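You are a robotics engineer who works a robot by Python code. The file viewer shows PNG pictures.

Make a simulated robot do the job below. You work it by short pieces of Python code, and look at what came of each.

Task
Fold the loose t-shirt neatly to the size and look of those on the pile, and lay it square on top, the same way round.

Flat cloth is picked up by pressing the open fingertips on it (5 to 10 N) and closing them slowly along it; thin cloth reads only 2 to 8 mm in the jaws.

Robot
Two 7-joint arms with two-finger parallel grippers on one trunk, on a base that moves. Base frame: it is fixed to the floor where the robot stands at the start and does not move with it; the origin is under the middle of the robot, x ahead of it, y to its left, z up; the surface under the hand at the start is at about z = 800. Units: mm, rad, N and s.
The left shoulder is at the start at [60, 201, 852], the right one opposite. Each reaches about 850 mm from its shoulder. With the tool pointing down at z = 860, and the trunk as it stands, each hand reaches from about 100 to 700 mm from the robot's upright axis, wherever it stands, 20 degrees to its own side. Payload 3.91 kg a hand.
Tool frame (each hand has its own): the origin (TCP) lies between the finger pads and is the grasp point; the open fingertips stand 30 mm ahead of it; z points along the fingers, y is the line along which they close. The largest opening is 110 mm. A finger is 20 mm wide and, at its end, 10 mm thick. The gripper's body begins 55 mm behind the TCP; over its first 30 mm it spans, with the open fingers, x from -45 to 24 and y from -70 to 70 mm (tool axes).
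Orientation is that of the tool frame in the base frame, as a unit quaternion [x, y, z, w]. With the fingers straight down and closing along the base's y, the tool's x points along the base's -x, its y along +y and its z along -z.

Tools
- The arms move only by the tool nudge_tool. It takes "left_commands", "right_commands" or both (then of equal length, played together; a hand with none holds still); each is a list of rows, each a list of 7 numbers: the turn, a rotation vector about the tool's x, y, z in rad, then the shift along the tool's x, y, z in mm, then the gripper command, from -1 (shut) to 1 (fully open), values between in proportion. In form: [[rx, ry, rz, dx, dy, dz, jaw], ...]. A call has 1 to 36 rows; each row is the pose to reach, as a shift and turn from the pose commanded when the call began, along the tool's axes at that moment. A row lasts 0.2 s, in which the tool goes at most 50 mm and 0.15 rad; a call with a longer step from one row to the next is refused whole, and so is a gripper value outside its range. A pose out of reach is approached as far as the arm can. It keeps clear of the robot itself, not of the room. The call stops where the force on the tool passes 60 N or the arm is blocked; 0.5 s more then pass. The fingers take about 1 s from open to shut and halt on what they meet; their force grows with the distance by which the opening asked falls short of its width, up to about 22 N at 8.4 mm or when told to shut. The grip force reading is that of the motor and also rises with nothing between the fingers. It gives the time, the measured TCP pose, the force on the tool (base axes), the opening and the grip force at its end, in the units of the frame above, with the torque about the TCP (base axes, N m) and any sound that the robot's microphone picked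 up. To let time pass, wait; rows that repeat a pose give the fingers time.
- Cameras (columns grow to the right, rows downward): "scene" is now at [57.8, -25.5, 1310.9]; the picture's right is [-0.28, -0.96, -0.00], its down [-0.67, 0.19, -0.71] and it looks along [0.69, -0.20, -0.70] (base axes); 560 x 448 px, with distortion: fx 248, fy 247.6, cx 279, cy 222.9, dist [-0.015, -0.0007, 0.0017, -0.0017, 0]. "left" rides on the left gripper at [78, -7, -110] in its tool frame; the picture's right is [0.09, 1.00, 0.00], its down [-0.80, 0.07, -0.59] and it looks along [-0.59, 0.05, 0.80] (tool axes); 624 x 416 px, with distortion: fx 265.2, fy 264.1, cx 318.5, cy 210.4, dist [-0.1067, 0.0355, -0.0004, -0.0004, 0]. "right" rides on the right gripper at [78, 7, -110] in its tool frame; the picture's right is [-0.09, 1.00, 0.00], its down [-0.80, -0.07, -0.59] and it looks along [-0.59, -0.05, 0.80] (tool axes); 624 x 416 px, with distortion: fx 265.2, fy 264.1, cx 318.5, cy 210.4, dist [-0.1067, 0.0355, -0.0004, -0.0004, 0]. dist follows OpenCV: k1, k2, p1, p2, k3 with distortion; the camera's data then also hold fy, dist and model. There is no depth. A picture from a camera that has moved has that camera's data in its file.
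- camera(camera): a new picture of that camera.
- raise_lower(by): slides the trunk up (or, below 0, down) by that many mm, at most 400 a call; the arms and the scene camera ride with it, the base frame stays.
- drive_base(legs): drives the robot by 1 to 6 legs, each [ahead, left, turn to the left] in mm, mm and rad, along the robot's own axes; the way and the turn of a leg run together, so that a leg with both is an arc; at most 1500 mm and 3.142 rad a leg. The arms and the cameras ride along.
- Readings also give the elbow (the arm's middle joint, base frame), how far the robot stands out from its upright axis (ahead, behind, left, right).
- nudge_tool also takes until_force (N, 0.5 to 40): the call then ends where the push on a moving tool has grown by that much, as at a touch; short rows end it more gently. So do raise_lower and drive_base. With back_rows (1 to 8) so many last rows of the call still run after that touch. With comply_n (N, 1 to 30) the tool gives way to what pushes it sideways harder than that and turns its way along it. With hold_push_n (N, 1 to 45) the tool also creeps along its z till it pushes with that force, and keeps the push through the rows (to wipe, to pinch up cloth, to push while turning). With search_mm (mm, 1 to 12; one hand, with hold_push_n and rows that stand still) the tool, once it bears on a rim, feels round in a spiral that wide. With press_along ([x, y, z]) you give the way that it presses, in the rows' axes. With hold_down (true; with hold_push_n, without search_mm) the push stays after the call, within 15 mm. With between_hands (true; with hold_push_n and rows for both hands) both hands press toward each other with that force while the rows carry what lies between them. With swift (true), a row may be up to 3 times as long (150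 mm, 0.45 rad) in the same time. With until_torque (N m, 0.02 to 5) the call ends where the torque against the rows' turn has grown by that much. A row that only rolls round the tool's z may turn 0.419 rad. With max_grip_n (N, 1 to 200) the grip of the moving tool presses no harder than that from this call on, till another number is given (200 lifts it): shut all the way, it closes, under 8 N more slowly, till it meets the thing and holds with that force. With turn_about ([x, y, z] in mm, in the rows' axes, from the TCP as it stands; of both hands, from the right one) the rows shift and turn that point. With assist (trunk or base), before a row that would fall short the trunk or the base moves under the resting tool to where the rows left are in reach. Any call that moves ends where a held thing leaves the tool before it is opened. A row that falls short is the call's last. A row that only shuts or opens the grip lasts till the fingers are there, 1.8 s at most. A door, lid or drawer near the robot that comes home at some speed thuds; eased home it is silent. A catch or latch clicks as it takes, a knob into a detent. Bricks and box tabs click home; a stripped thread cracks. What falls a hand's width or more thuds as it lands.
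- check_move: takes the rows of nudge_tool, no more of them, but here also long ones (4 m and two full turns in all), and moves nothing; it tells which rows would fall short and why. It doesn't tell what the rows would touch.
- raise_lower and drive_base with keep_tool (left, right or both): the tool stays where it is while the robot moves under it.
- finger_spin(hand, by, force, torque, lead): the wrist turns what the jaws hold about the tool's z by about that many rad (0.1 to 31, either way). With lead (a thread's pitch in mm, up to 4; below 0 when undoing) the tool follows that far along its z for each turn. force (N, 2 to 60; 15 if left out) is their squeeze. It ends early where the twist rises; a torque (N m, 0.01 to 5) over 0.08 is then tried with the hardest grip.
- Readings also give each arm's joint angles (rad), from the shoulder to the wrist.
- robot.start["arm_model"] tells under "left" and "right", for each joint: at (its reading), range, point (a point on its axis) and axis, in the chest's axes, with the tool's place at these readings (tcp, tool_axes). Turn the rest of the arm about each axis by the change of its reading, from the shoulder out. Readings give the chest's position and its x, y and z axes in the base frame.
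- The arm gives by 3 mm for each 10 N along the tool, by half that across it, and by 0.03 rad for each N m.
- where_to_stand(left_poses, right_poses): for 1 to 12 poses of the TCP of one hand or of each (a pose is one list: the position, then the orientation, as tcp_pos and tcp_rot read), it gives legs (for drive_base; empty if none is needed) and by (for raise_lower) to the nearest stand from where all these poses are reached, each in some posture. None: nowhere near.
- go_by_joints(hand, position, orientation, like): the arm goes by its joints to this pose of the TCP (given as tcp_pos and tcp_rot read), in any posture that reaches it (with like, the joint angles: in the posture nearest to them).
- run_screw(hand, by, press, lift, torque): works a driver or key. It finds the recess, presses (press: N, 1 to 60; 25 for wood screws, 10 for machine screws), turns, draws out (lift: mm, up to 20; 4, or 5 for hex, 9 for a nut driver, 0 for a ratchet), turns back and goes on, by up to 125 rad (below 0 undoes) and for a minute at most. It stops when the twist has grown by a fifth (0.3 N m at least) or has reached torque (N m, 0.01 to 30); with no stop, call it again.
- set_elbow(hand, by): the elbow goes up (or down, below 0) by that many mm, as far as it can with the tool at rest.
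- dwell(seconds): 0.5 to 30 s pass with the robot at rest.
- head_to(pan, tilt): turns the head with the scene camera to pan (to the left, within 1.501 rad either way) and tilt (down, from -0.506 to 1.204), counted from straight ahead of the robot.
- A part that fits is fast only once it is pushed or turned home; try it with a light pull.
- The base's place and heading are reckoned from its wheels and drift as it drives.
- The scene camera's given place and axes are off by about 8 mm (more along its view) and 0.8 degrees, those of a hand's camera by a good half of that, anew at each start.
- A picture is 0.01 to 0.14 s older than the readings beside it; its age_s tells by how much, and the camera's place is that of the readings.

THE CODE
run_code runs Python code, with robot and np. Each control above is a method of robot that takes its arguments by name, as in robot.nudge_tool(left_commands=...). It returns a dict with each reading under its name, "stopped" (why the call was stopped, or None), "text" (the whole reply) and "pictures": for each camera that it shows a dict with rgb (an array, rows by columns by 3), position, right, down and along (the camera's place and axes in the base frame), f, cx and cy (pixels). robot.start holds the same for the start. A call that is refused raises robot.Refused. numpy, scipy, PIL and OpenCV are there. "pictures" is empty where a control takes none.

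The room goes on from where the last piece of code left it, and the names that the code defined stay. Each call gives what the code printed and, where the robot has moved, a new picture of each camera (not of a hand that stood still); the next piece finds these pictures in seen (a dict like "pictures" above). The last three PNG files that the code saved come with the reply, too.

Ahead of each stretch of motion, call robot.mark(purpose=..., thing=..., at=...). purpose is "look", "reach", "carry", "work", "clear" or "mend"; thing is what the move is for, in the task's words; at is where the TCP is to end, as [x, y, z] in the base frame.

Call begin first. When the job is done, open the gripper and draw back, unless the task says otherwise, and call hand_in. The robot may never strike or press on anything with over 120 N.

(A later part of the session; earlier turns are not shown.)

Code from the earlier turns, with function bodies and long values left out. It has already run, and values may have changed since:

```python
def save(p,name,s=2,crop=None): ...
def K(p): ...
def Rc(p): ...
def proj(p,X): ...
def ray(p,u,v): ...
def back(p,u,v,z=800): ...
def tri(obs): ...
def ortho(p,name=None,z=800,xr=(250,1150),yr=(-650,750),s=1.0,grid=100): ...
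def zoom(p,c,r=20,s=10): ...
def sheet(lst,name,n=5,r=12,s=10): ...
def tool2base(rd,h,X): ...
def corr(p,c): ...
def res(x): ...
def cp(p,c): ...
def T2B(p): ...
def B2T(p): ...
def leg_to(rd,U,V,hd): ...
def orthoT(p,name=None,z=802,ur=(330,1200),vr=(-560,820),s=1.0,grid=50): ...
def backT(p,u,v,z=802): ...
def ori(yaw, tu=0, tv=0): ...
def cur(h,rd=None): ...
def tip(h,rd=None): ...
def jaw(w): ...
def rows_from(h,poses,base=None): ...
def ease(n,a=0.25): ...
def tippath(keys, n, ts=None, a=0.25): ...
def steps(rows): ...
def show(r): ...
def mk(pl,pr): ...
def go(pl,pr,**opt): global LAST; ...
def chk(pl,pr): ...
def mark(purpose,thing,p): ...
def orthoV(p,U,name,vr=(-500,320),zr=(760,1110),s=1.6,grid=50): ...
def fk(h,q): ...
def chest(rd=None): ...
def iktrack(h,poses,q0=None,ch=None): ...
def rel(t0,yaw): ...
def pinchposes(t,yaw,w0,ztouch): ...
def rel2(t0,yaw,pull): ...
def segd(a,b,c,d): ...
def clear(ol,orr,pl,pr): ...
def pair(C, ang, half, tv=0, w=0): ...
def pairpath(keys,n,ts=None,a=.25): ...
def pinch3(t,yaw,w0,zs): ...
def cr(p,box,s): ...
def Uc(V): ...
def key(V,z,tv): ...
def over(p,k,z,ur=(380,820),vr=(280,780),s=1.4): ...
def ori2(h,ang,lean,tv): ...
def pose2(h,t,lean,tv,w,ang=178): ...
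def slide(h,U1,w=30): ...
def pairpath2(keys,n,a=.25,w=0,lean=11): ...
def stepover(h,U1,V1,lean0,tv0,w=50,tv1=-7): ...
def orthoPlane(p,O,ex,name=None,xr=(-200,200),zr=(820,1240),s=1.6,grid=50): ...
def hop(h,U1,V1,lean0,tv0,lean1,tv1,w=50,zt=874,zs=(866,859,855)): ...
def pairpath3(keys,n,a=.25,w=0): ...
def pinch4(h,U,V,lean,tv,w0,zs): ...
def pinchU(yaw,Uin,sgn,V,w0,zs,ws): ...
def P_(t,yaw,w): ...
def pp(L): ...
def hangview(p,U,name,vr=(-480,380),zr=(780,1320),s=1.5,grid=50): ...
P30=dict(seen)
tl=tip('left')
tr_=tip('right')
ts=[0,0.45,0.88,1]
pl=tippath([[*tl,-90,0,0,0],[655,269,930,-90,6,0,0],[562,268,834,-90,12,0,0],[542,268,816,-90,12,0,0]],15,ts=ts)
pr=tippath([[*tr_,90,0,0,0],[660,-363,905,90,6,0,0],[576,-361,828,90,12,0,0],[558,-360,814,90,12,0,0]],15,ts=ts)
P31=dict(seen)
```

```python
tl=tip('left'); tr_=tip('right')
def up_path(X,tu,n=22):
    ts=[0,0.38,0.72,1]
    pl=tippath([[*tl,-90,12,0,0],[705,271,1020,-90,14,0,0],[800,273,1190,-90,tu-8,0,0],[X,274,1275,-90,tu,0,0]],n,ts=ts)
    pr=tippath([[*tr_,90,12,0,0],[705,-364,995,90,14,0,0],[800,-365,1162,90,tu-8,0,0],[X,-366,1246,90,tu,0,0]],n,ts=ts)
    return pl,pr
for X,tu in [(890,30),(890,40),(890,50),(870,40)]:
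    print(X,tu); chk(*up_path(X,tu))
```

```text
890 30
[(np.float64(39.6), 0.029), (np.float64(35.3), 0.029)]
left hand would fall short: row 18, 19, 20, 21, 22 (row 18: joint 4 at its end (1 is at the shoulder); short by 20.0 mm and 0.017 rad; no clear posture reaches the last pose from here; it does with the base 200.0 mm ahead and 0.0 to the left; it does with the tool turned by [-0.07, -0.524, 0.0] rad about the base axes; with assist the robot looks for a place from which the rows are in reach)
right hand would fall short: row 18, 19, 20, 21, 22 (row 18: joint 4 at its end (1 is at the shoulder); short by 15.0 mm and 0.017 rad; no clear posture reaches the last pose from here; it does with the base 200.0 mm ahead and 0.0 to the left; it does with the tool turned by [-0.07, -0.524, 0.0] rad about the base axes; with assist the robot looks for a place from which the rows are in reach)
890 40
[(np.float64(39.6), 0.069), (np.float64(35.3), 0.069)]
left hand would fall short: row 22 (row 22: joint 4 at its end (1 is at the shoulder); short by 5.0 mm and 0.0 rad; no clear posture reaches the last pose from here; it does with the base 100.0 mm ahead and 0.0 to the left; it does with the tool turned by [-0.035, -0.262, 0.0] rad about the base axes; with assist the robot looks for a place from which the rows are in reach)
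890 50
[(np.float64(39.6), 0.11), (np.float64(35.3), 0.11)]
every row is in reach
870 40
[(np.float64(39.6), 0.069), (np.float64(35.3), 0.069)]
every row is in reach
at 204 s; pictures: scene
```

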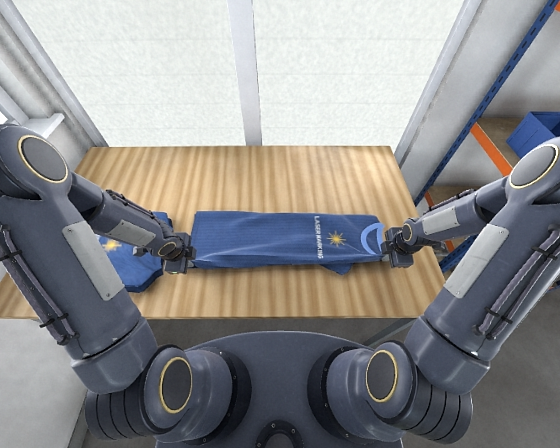

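```python
mark('mend','loose t-shirt: open the far side to lay it flat',(860,-366,1268))
ts=[0,0.38,0.72,1]; n=21
pl=tippath([[*tl,-90,12,0,0],[705,271,1020,-90,22,0,0],[802,273,1190,-90,36,0,0],[880,273,1275,-90,46,0,0]],n,ts=ts)
pr=tippath([[*tr_,90,12,0,0],[705,-364,995,90,22,0,0],[802,-365,1162,90,36,0,0],[880,-366,1246,90,46,0,0]],n,ts=ts)
chk(pl,pr)
r=go(pl,pr)
```

```text
[(np.float64(40.6), 0.047), (np.float64(36.3), 0.047)]
every row is in reach
t 208.7 stopped: None
left tip [ 878.8  271.6 1275.9] z-axis [ 0.7 -0.  -0.7] x-axis [0. 1. 0.] F [ 0.  -1.6 -1.1] w 7.3 gf 19.2 elbow [ 411.  287. 1338.] q [0.058, 0.707, 0.386, 0.595, -0.663, 1.1, -1.524]
right tip [ 878.3 -365.6 1246.8] z-axis [ 0.7 -0.  -0.7] x-axis [-0. -1. -0.] F [ 0.8  1.9 -1.4] w 4.6 gf 22.3 elbow [ 404. -327. 1340.] q [0.106, 0.682, 0.115, 0.63, -0.328, 1.002, -1.71]
at 209 s; pictures: scene, right, left
```

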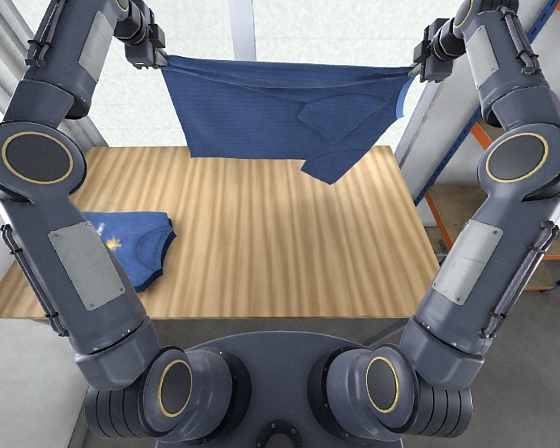

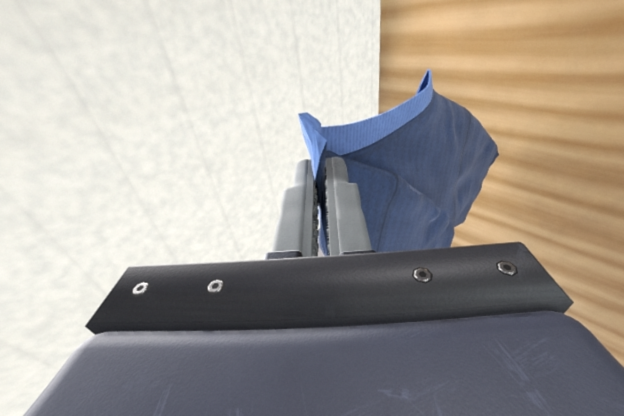

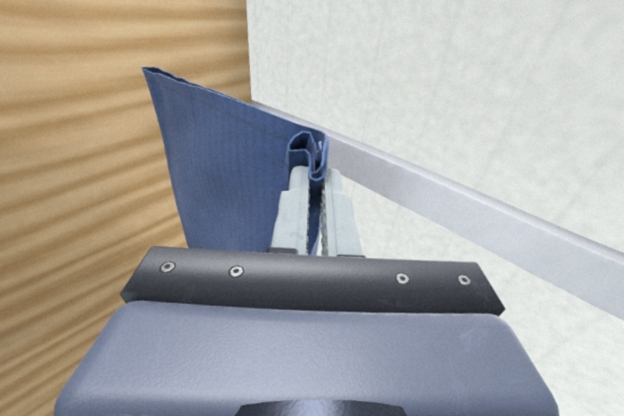

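```python
P32=dict(seen)
hangview(cp(P32['scene'],'scene'),886,'h.png')
# hem corner and sleeve tip by two views
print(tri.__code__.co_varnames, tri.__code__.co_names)
save(P32['scene'],'s.png',4,crop=(140,40,440,200))
```

```text
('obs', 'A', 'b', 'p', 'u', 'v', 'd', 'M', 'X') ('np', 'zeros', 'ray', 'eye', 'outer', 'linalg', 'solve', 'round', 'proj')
at 209 s; pictures: h.png, s.png
```

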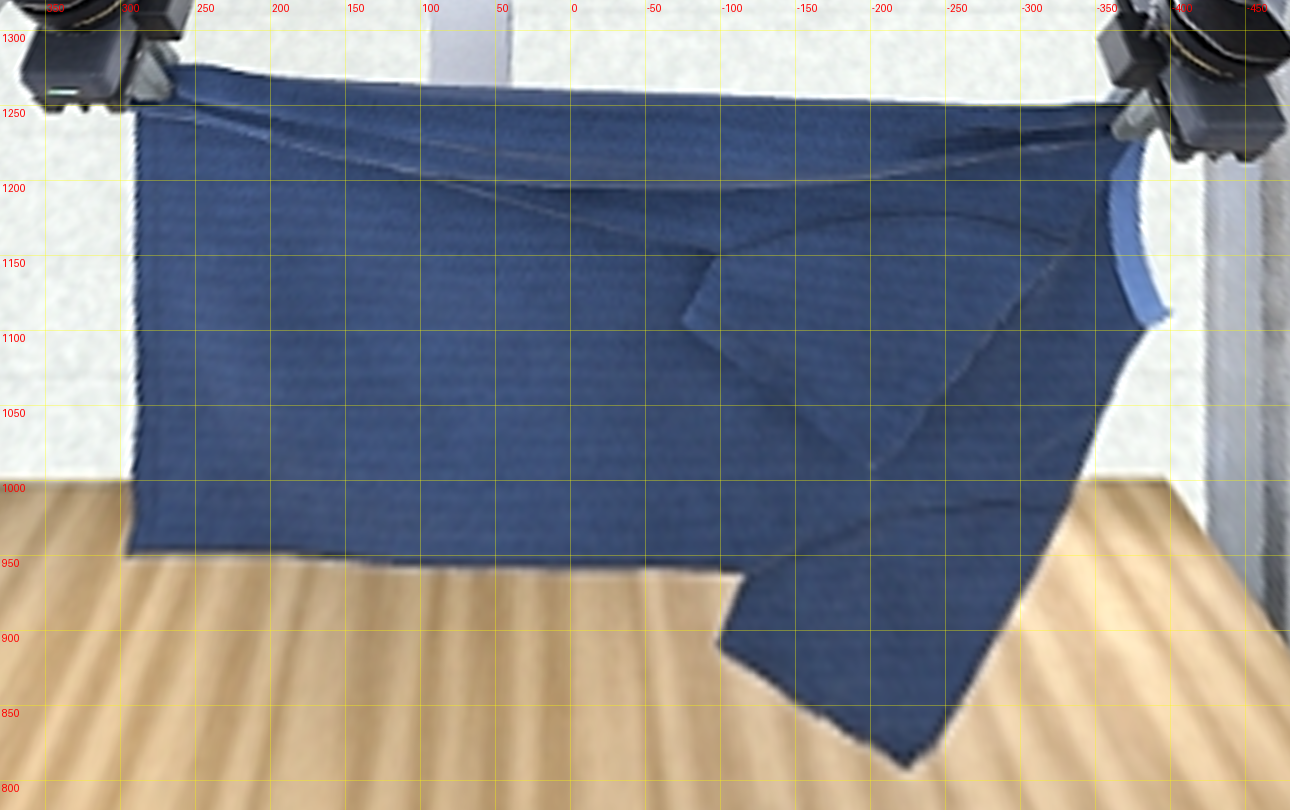

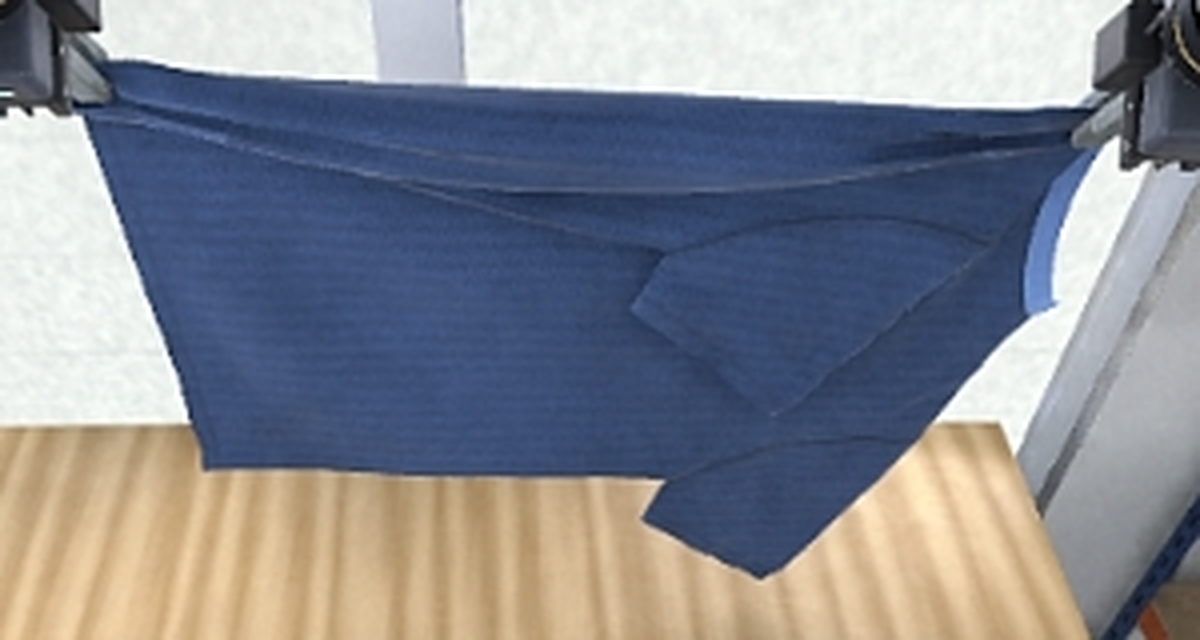

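```python
mark('work','loose t-shirt: lay it with the far side flat',(464,-360,842))
tl=tip('left'); tr_=tip('right')
ts=[0,0.27,0.62,0.92,1]; n=22
pl=tippath([[*tl,-90,46,0,0],[778,271,1130,-90,36,0,0],[622,270,978,-90,24,0,0],[480,268,838,-90,13,0,0],[450,267,812,-90,12,0,0]],n,ts=ts)
pr=tippath([[*tr_,90,46,0,0],[778,-365,1112,90,36,0,0],[628,-364,964,90,24,0,0],[495,-361,834,90,13,0,0],[468,-359,811,90,12,0,0]],n,ts=ts)
chk(pl,pr)
r=go(pl,pr)
```

```text
[(np.float64(39.2), 0.043), (np.float64(36.7), 0.043)]
every row is in reach
t 213.7 stopped: None
left tip [450.9 266.9 812.7] z-axis [ 0.2  0.  -1. ] x-axis [-0.  1.  0.] F [ 0.7 -0.4  1.3] w 7.2 gf 18.5 elbow [ 355.  370. 1334.] q [0.515, 0.586, 0.094, 2.424, -2.26, 0.347, 0.192]
right tip [ 468.8 -362.   810.5] z-axis [ 0.2 -0.  -1. ] x-axis [-0. -1.  0.] F [0.9 0.3 0.9] w 4.6 gf 22.2 elbow [ 373. -357. 1350.] q [0.253, 0.586, -0.407, 2.274, -0.613, -0.073, -1.546]
at 214 s; pictures: scene, right, left
```

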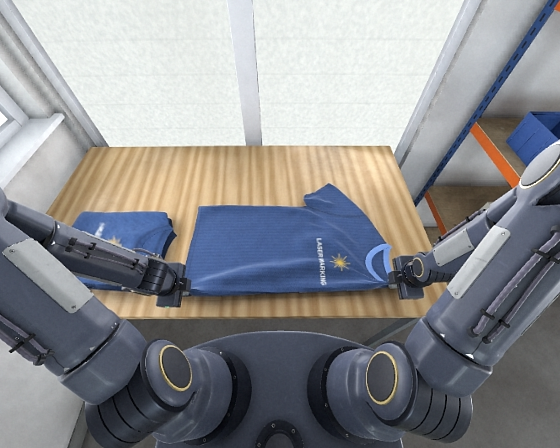

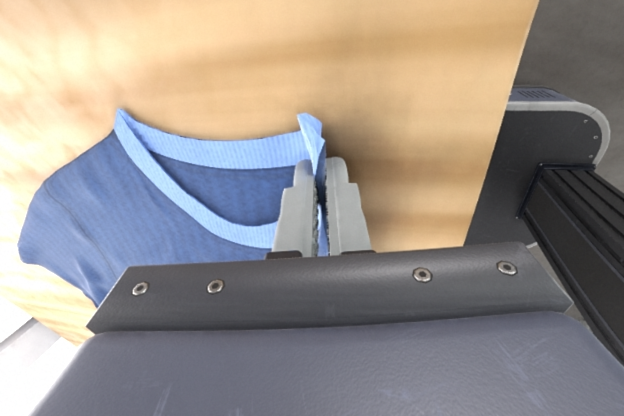

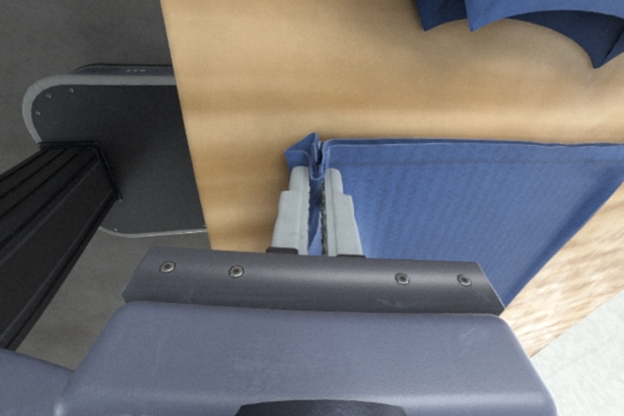

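```python
P33=dict(seen)
orthoT(cp(P33['scene'],'scene'),'o.png',z=803,ur=(380,940),vr=(-450,380),s=1.6,grid=25)
orthoT(cp(P33['right'],'right'),'r.png',z=803,ur=(420,820),vr=(-440,-140),s=2.5,grid=20)
for h in ['left','right']:
    print(h,[ (round(j['range'][0],2),round(j['range'][1],2)) for j in robot.start['arm_model'][h]['joints']] if isinstance(robot.start['arm_model'][h],dict) and 'joints' in robot.start['arm_model'][h] else str(robot.start['arm_model'][h])[:600])
```

```text
left {'at': [-0.67544, 0.54646, -0.03456, 0.85277, -0.27803, 1.94325, 0.56793], 'range': [[-2.25147, 2.25147], [-1.46608, 2.05949], [-2.56563, 2.56563], [0.03491, 2.6529], [-2.86234, 2.86234], [-2.00713, 2.00713], [-3.00197, 3.00197]], 'point': [[59.0, 146.6, -151.0], [58.8, 201.9, 0.2], [99.7, 200.7, 92.9], [195.4, 198.0, 309.3], [273.7, 148.0, 345.9], [440.1, 41.8, 423.6], [440.2, 41.6, 353.6]], 'axis': [[-0.0014, 0.3435, 0.9392], [0.6256, 0.733, -0.2671], [-0.4043, 0.0117, -0.9146], [0.6022, 0.756, -0.2565], [-0.7844, 0.5005, -0.3663], [0.5383, 0.8428, -0.0011], [-0.0016, 0.0023, 1.0]], 'slides'
right {'at': [-0.24749, 0.04119, 0.05411, 1.1856, -0.37018, 1.99561, 0.16144], 'range': [[-2.25147, 2.25147], [-1.46608, 2.05949], [-2.56563, 2.56563], [0.03491, 2.6529], [-2.86234, 2.86234], [-2.00713, 2.00713], [-3.00197, 3.00197]], 'point': [[59.0, -145.8, -150.8], [58.8, -200.9, 0.4], [62.7, -234.6, 96.0], [71.8, -313.3, 318.9], [161.5, -298.7, 360.2], [352.1, -267.6, 448.0], [352.3, -267.7, 378.0]], 'axis': [[0.0014, 0.3423, -0.9396], [-0.2455, 0.9109, 0.3316], [0.0385, -0.3326, 0.9423], [-0.2974, 0.8964, 0.3286], [0.8986, 0.1465, 0.4137], [-0.1605, 0.987, -0.0008], [0.0018, -0.0006, -1.0]], 's
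at 214 s; pictures: o.png, r.png
```

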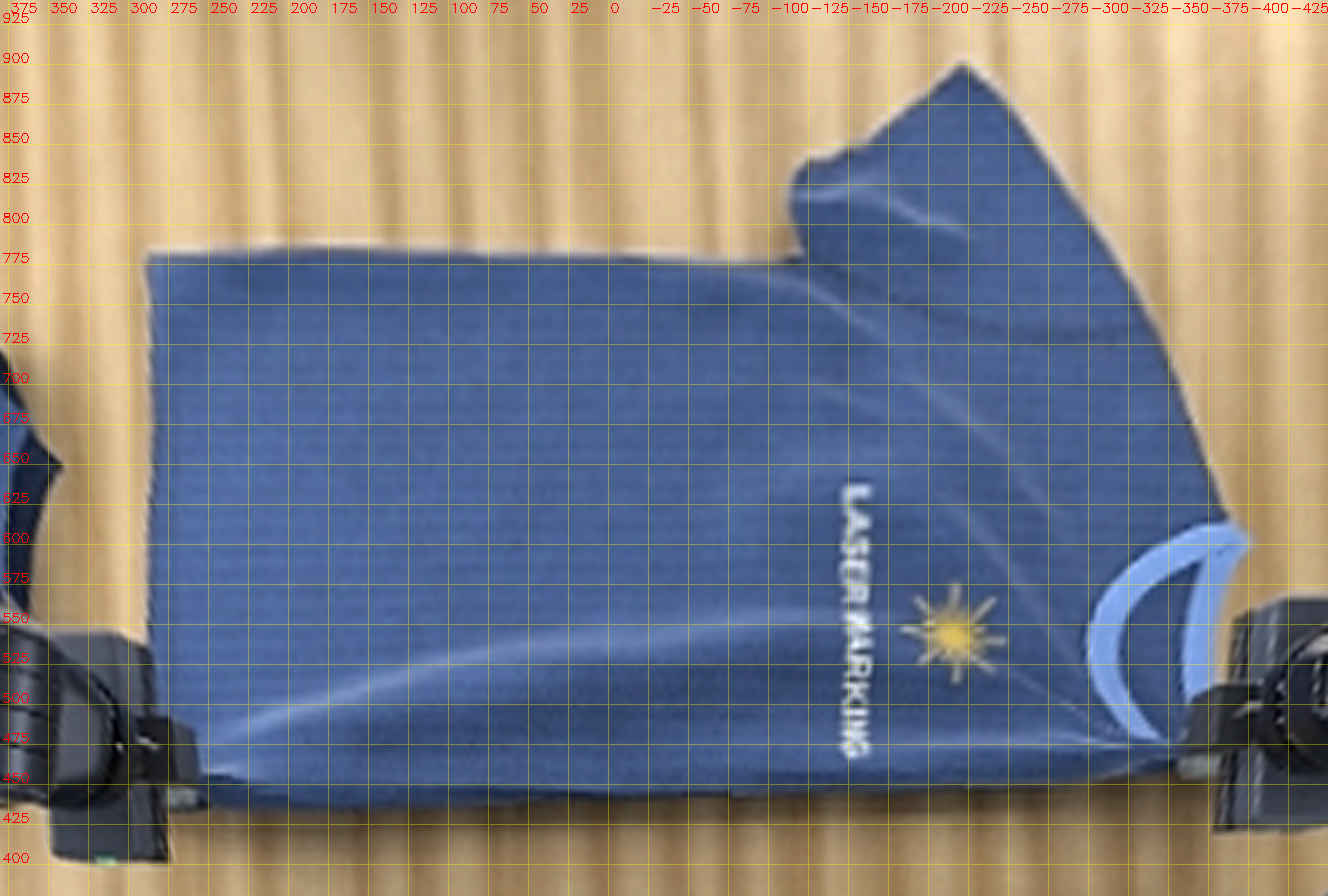

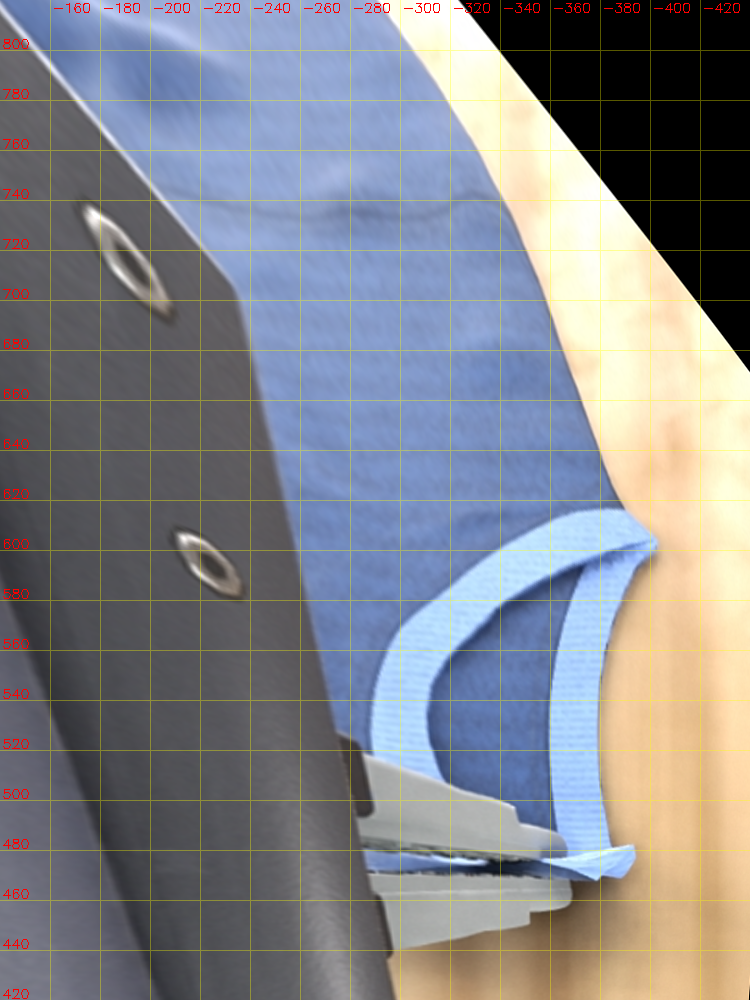

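```python
tl=tip('left'); tr_=tip('right')
def PT(t,yaw,tu,w,tv=0):
    R=ori(yaw,tu,tv); return (np.array(t,float)-R.apply([0,0,30]),R,w)
def regrip(t0,yaw,t1):
    o=[PT(t0+[0,0,0],yaw,12,18),PT(t0+[-1,0,1],yaw,12,32),PT(t0+[-2,0,5],yaw,12,42)]
    mid=(t0+np.array(t1))/2
    o+=tippath([[*(t0+[-2,0,5]),yaw,12,0,42],[t0[0]+12,t0[1],852,yaw,10,0,50],[mid[0],mid[1],876,yaw,5,0,56],[t1[0]-10,t1[1],848,yaw,0,0,56],[*t1,yaw,0,0,56]],11)
    return o
pl=regrip(tl,-90,(670,266,808)); pr=regrip(tr_,90,(659,-344,808))
chk(pl,pr)
```

```text
[(np.float64(39.1), 0.036), (np.float64(35.5), 0.037)]
every row is in reach
at 214 s; pictures: scene
```

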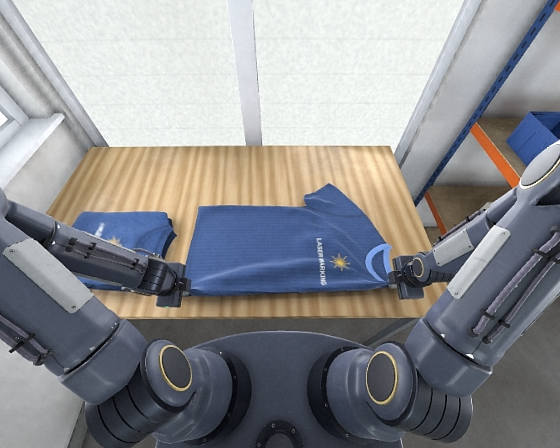

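```python
mark('reach','loose t-shirt: far fold line, at shoulder and hem',(659,-344,834))
r=go(pl,pr)
```

```text
t 218.1 stopped: None
left tip [669.2 266.4 806.7] z-axis [-0. -0. -1.] x-axis [ 0.  1. -0.] F [-0.3 -0.1 -0.3] w 56.1 gf 0.1 elbow [ 453.  331. 1261.] q [0.302, 0.941, 0.162, 1.456, -0.684, 0.801, -1.286]
right tip [ 659.3 -343.5  807.5] z-axis [-0.  0. -1.] x-axis [-0. -1. -0.] F [0.1 0.3 0.2] w 54.3 gf 0.0 elbow [ 449. -348. 1276.] q [0.244, 0.901, -0.077, 1.452, -0.405, 0.733, -1.562]
at 218 s; pictures: scene, right, left
```

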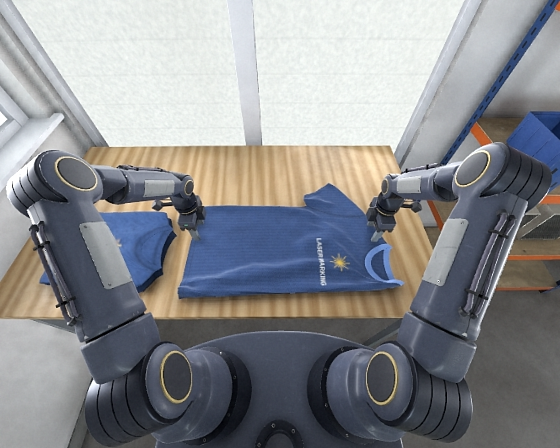

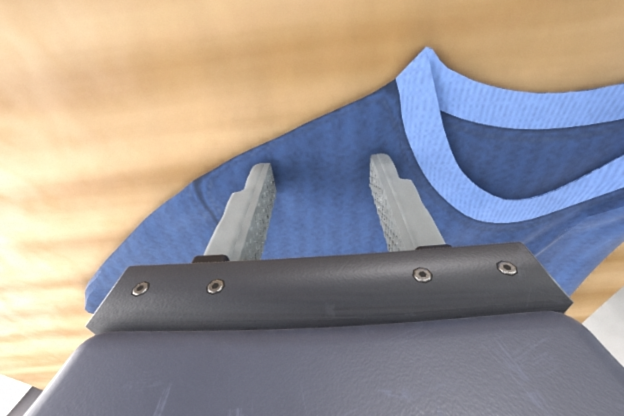

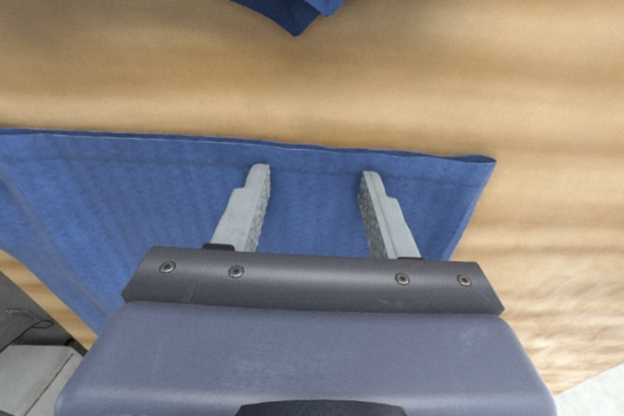

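```python
P34=dict(seen)
pL=cp(P34['left'],'left'); pR=cp(P34['right'],'right')
print('hem corner',backT(pL,495,160,802.5),'hem edge',backT(pL,315,143,802.5))
print('neck pt',backT(pR,428,46,803),'seam',backT(pR,194,182,803),'edge',backT(pR,320,116,803))
```

```text
hem corner [782.2 288.5 802.5] hem edge [667.5 289.1 802.5]
neck pt [ 605.9 -403.2  803. ] seam [ 738.3 -342.3  803. ] edge [ 658.1 -374.4  803. ]
at 218 s; pictures: none, as the robot has not moved
```

```python
mark('work','loose t-shirt: pinch the far fold line',(661,-344,832))
r=go(pinch3((671.5,266),-90,56,[807,807]),pinch3((661.5,-344),90,56,[807,807]),hold_push_n=8)
```

```text
t 223.9 stopped: None
left tip [672.6 264.7 802.7] z-axis [ 0. -0. -1.] x-axis [-0.  1. -0.] F [ 0.6 -1.2  7.8] w 4.0 gf 21.7 elbow [ 456.  330. 1257.] q [0.298, 0.955, 0.159, 1.443, -0.686, 0.791, -1.276]
right tip [ 662.6 -343.7  802.2] z-axis [ 0. -0. -1.] x-axis [ 0. -1.  0.] F [0.8 0.6 8. ] w 3.9 gf 22.2 elbow [ 452. -347. 1272.] q [0.239, 0.918, -0.082, 1.443, -0.417, 0.716, -1.559]
at 224 s; pictures: scene, right, left
```

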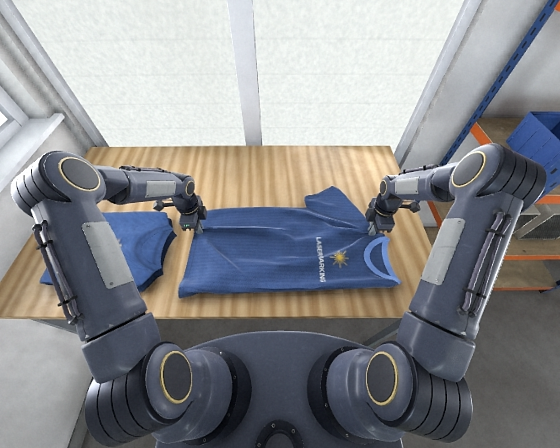

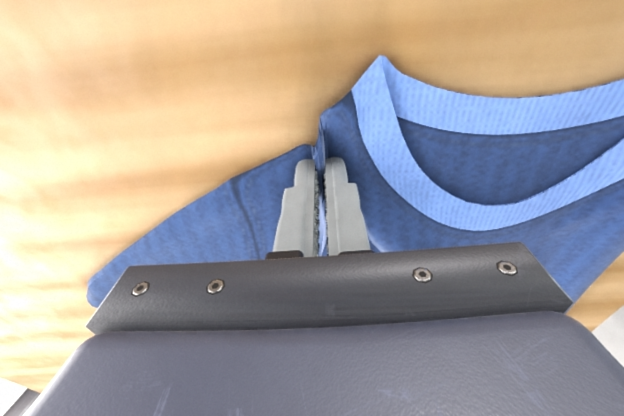

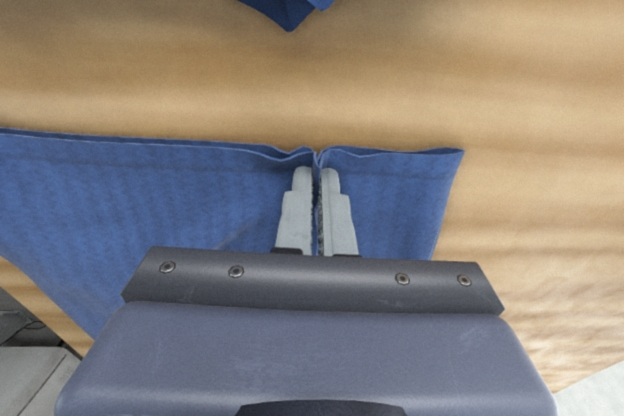

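```python
tl=tip('left'); tr_=tip('right')
ts=[0,0.1,0.5,1]; n=21
pl=tippath([[*tl,-90,0,0,0],[672,266,853,-90,0,0,0],[685,268,1060,-90,8,0,0],[742,269,1320,-90,22,0,0]],n,ts=ts)
pr=tippath([[*tr_,90,0,0,0],[664,-346,852,90,0,0,0],[682,-349,1057,90,8,0,0],[742,-350,1316,90,22,0,0]],n,ts=ts)
chk(pl,pr)
rr=robot.check_move(**mk(pl,pr))
if 'every row' in rr['text']:
    mark('work','loose t-shirt: hang it from the far fold line',(731,-350,1344))
    r=go(pl,pr)
```

```text
[(np.float64(31.9), 0.031), (np.float64(31.9), 0.031)]
every row is in reach
t 229.2 stopped: None
left tip [ 743.7  266.3 1315.4] z-axis [ 0.4  0.  -0.9] x-axis [0. 1. 0.] F [-0.1 -0.5 -1. ] w 3.9 gf 22.4 elbow [ 394.  263. 1361.] q [-0.086, 0.642, 0.298, 0.386, -0.623, 1.78, -1.588]
right tip [ 743.7 -349.  1312.8] z-axis [ 0.4 -0.  -0.9] x-axis [-0. -1.  0.] F [ 0.6  1.  -1. ] w 3.7 gf 21.7 elbow [ 405. -297. 1351.] q [-0.047, 0.684, 0.044, 0.239, -0.396, 1.819, -1.74]
at 229 s; pictures: scene, right, left
```

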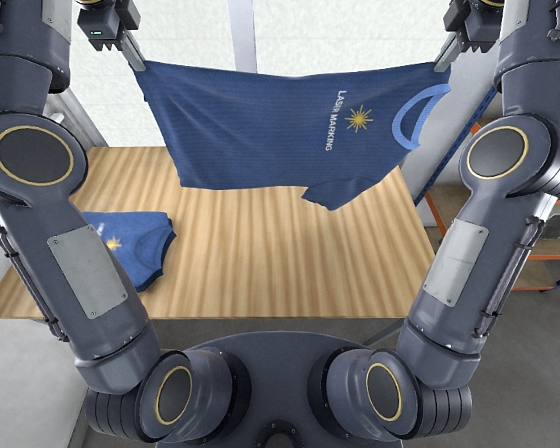

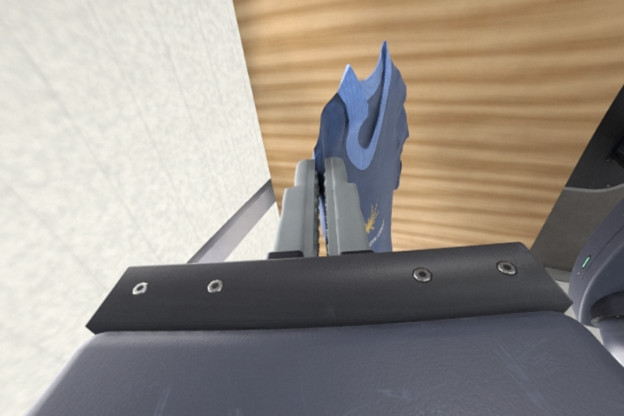

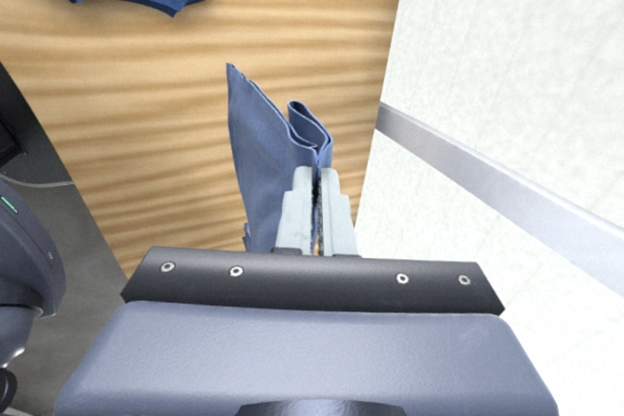

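```python
P35=dict(seen)
pS=cp(P35['scene'],'scene'); pL=cp(P35['left'],'left'); pR=cp(P35['right'],'right')
hangview(pS,746,'h.png',zr=(780,1360))
X=tri([(pS,181,187),(pL,228,63)]); print(X)
try: print(B2T(X[0] if isinstance(X,tuple) else X))
except Exception as e: print(e)
X=tri([(pS,421,147),(pR,385,41)]); print(B2T(X[0] if isinstance(X,tuple) else X),X)
save(P35['scene'],'s.png',4,crop=(120,40,470,220))
```

```text
(array([764. , 183.3, 963.6]), [array([ 0.7, -0.4]), array([-1.1, -1.3])])
[730.6 289.1 963.6]
[ 743.7 -403.5 1109.5] (array([ 679.4, -504.3, 1109.5]), [array([-1.3, -0.9]), array([ 2.9, -3.5])])
at 229 s; pictures: h.png, s.png
```

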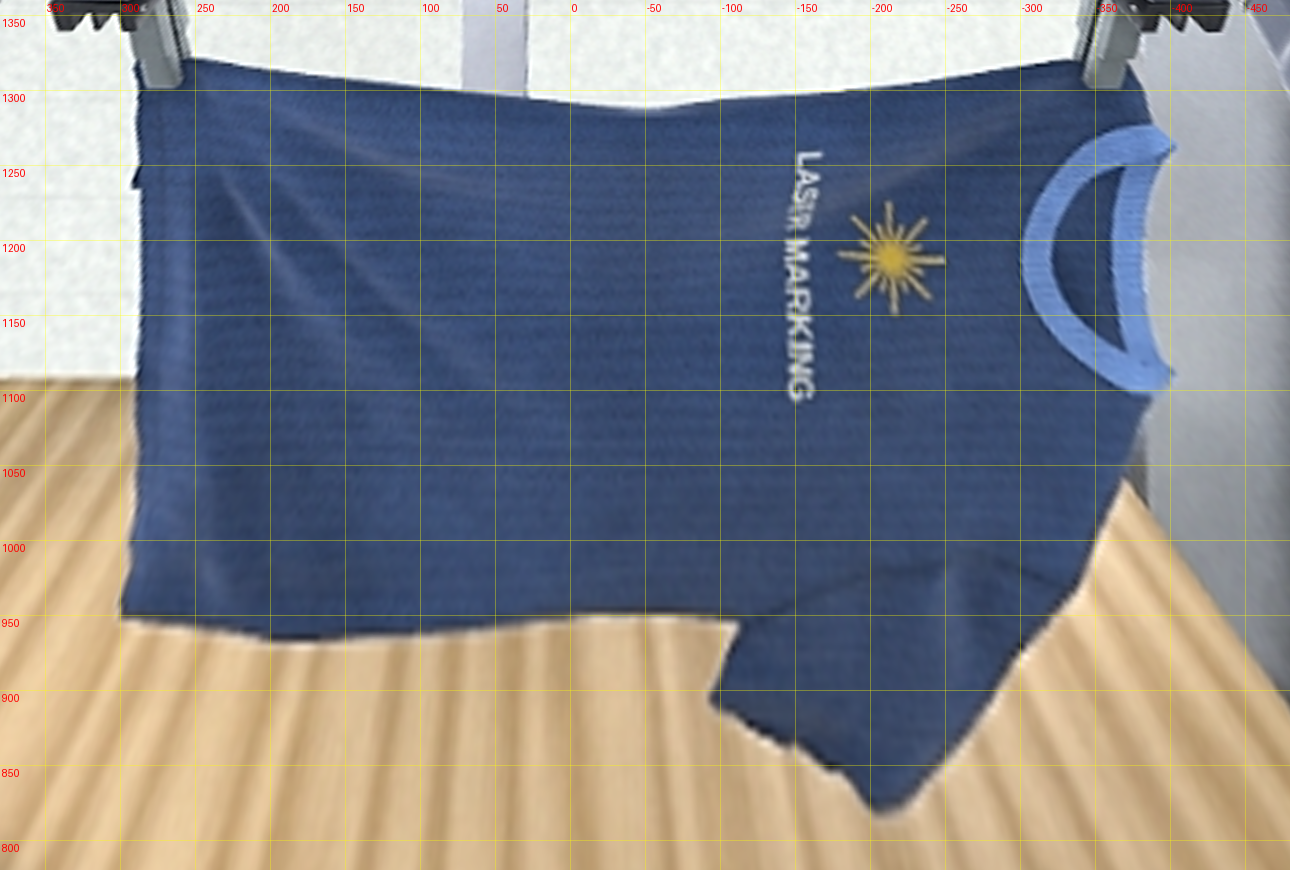

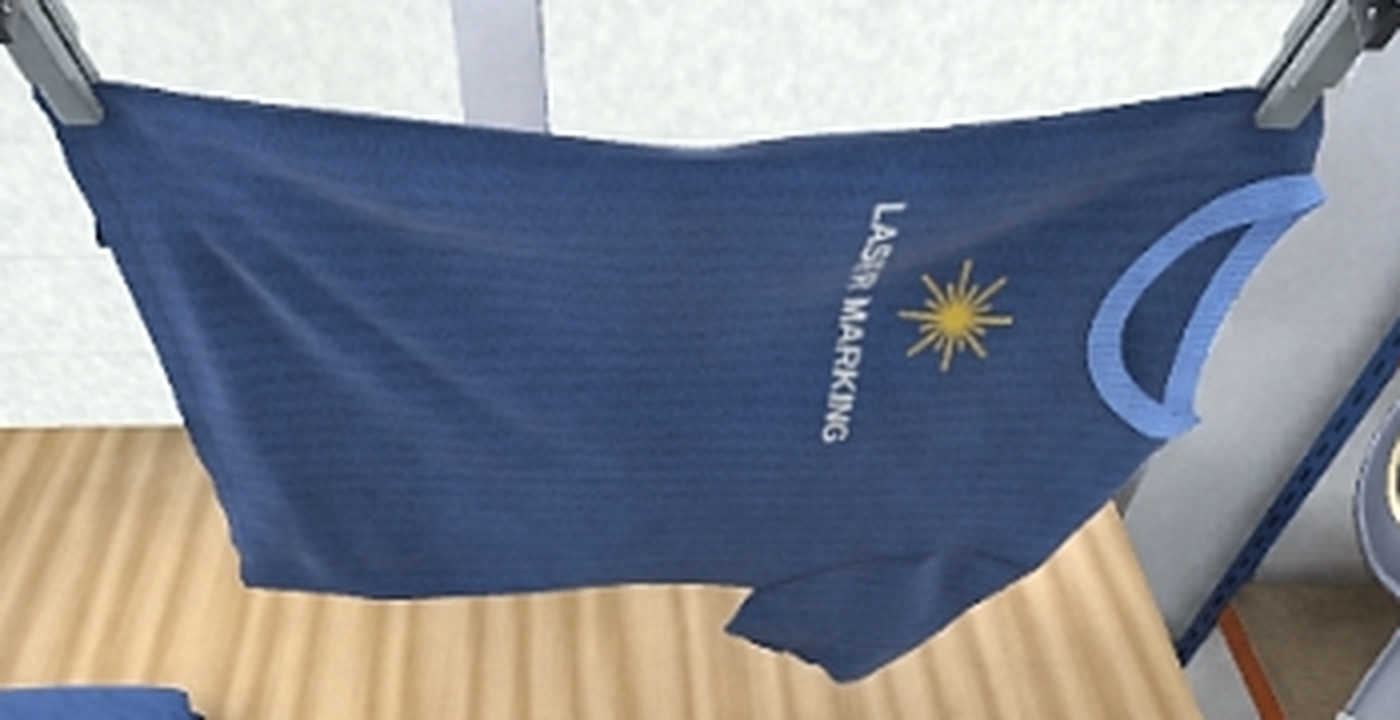

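```python
mark('work','loose t-shirt: draw the fold line taut',(731,-356,1344))
tl=tip('left'); tr_=tip('right')
pl=[PT((742,v,1320),-90,22,0) for v in (271,274,276,276)]
pr=[PT((742,v,1316),90,22,0) for v in (-352,-355,-357,-357)]
r=go(pl,pr)
```

```text
t 230.7 stopped: None
left tip [ 742.6  275.6 1320.5] z-axis [ 0.4 -0.  -0.9] x-axis [-0.  1. -0.] F [-0.1 -2.  -1.2] w 3.9 gf 22.3 elbow [ 396.  264. 1359.] q [-0.077, 0.649, 0.297, 0.34, -0.618, 1.801, -1.607]
right tip [ 742.3 -357.1 1315.7] z-axis [ 0.4 -0.  -0.9] x-axis [-0. -1. -0.] F [ 0.6  2.  -1. ] w 3.7 gf 21.6 elbow [ 408. -299. 1348.] q [-0.031, 0.695, 0.047, 0.199, -0.391, 1.838, -1.763]
at 231 s; pictures: scene, right, left
```

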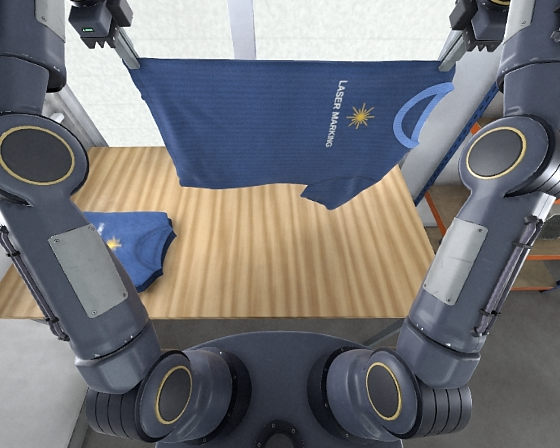

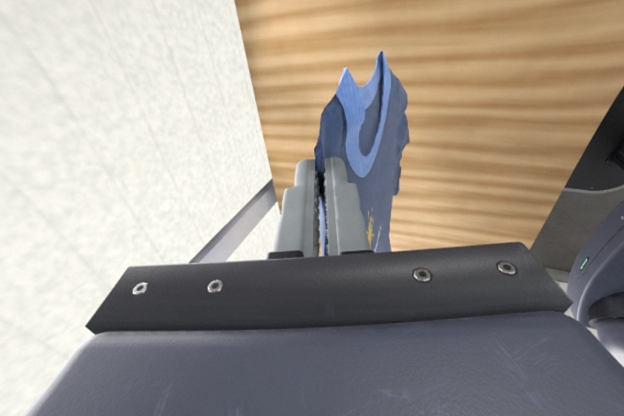

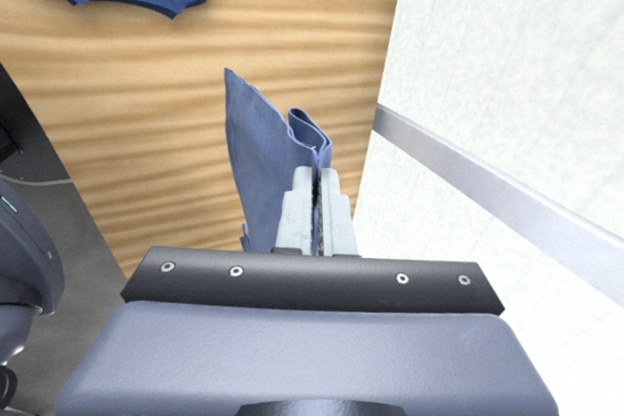

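```python
P36=dict(seen)
pS=cp(P36['scene'],'scene'); pL=cp(P36['left'],'left'); pR=cp(P36['right'],'right')
hangview(pS,746,'h.png',zr=(780,1360))
save(P36['left'],'l.png',2); save(P36['right'],'r.png',2)
```

```text
at 231 s; pictures: h.png, l.png, r.png
```

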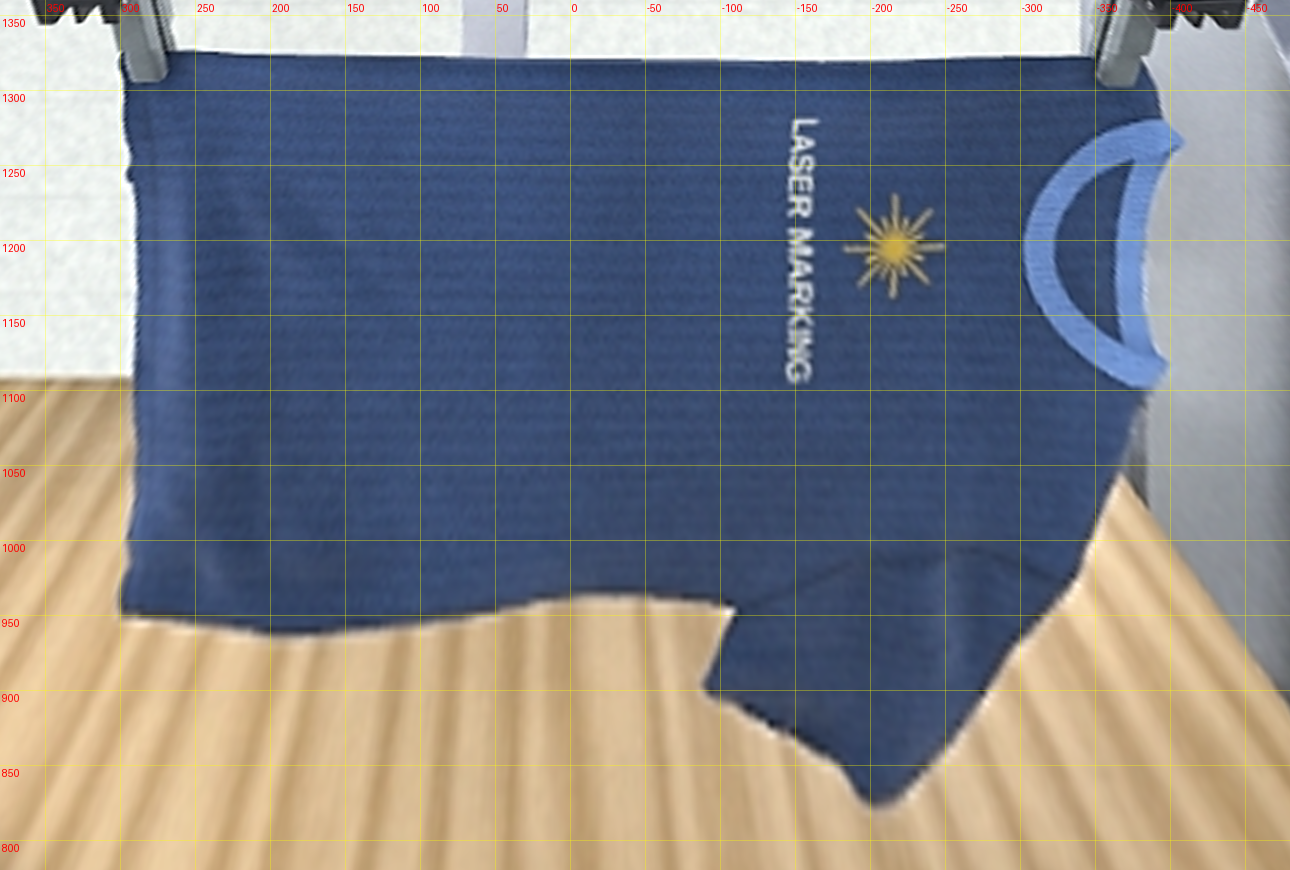

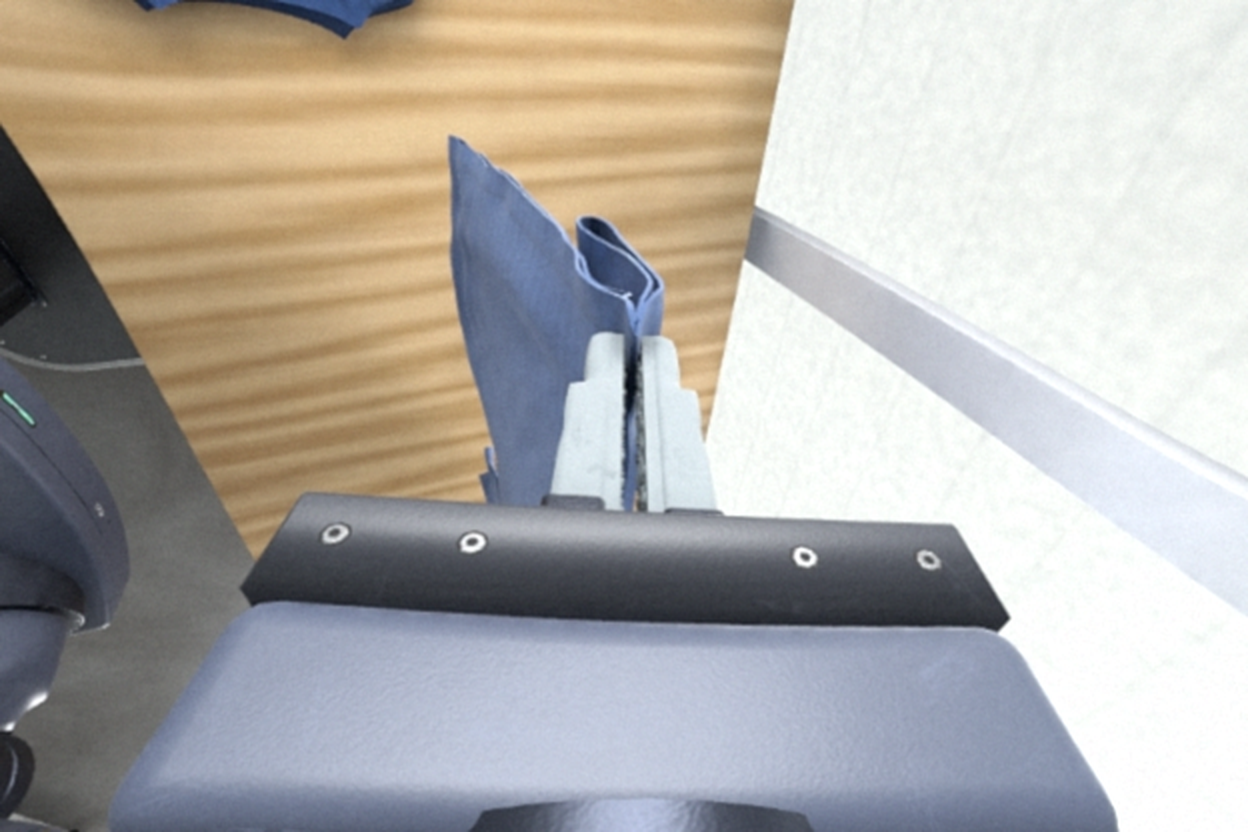

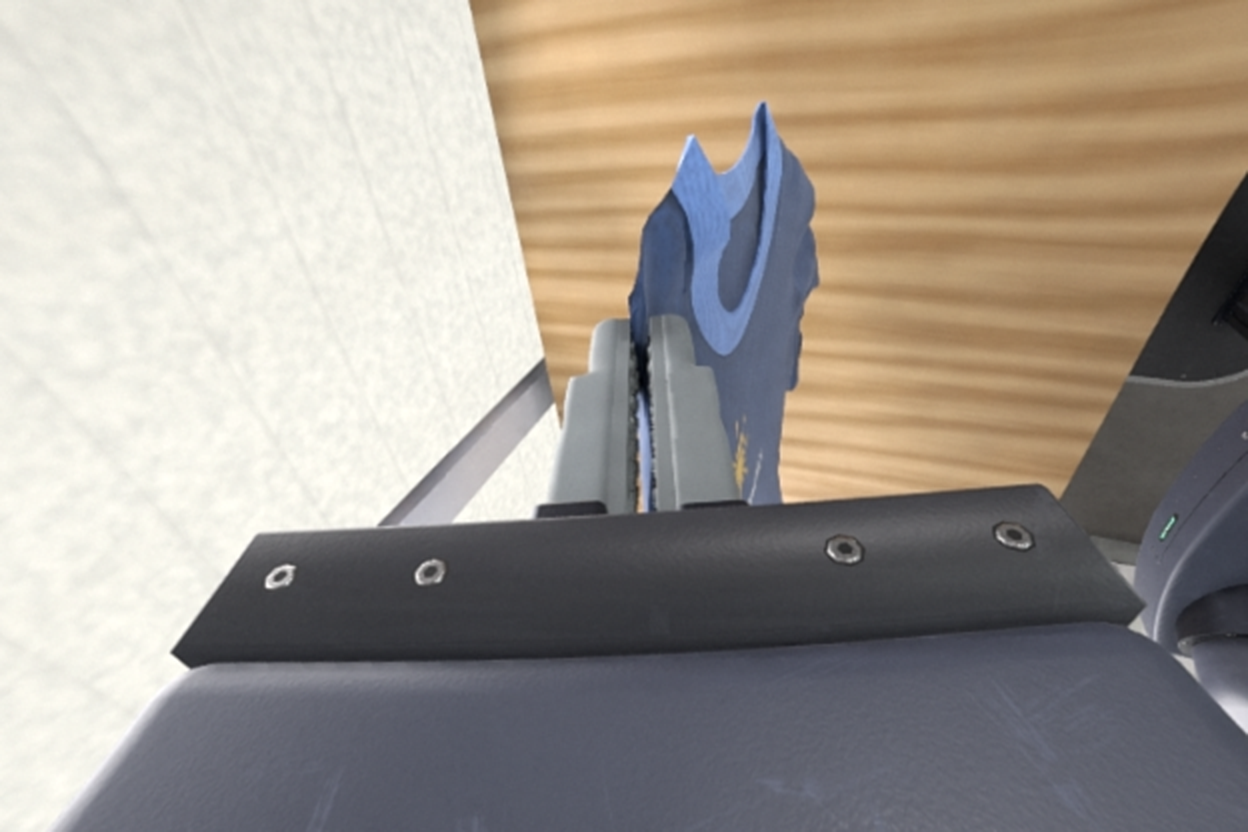

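```python
mark('work','loose t-shirt: lay the near sleeve and side as the under flap',(490,-356,1096))
tl=tip('left'); tr_=tip('right')
ts=[0,0.09,0.58,1]; n=17
pl=tippath([[*tl,-90,22,0,0],[728,275,1298,-90,20,0,0],[598,275,1173,-90,10,0,0],[490,275,1066,-90,0,0,0]],n,ts=ts)
pr=tippath([[*tr_,90,22,0,0],[728,-356,1295,90,20,0,0],[598,-356,1172,90,10,0,0],[490,-356,1066,90,0,0,0]],n,ts=ts)
chk(pl,pr)
r=go(pl,pr)
```

```text
[(np.float64(28.2), 0.031), (np.float64(28.2), 0.031)]
every row is in reach
t 234.9 stopped: None
left tip [ 489.3  276.2 1066.7] z-axis [-0.  0. -1.] x-axis [0. 1. 0.] F [ 0.2 -1.8 -0.8] w 3.9 gf 21.8 elbow [ 200.  304. 1418.] q [0.267, 0.023, 0.22, 1.937, -0.386, 1.192, -1.471]
right tip [ 489.1 -355.9 1066.2] z-axis [ 0.  0. -1.] x-axis [-0. -1. -0.] F [ 0.8  2.3 -0.4] w 3.7 gf 21.5 elbow [ 198. -333. 1418.] q [0.168, 0.019, -0.04, 1.883, -0.368, 1.185, -1.649]
at 235 s; pictures: scene, right, left
```

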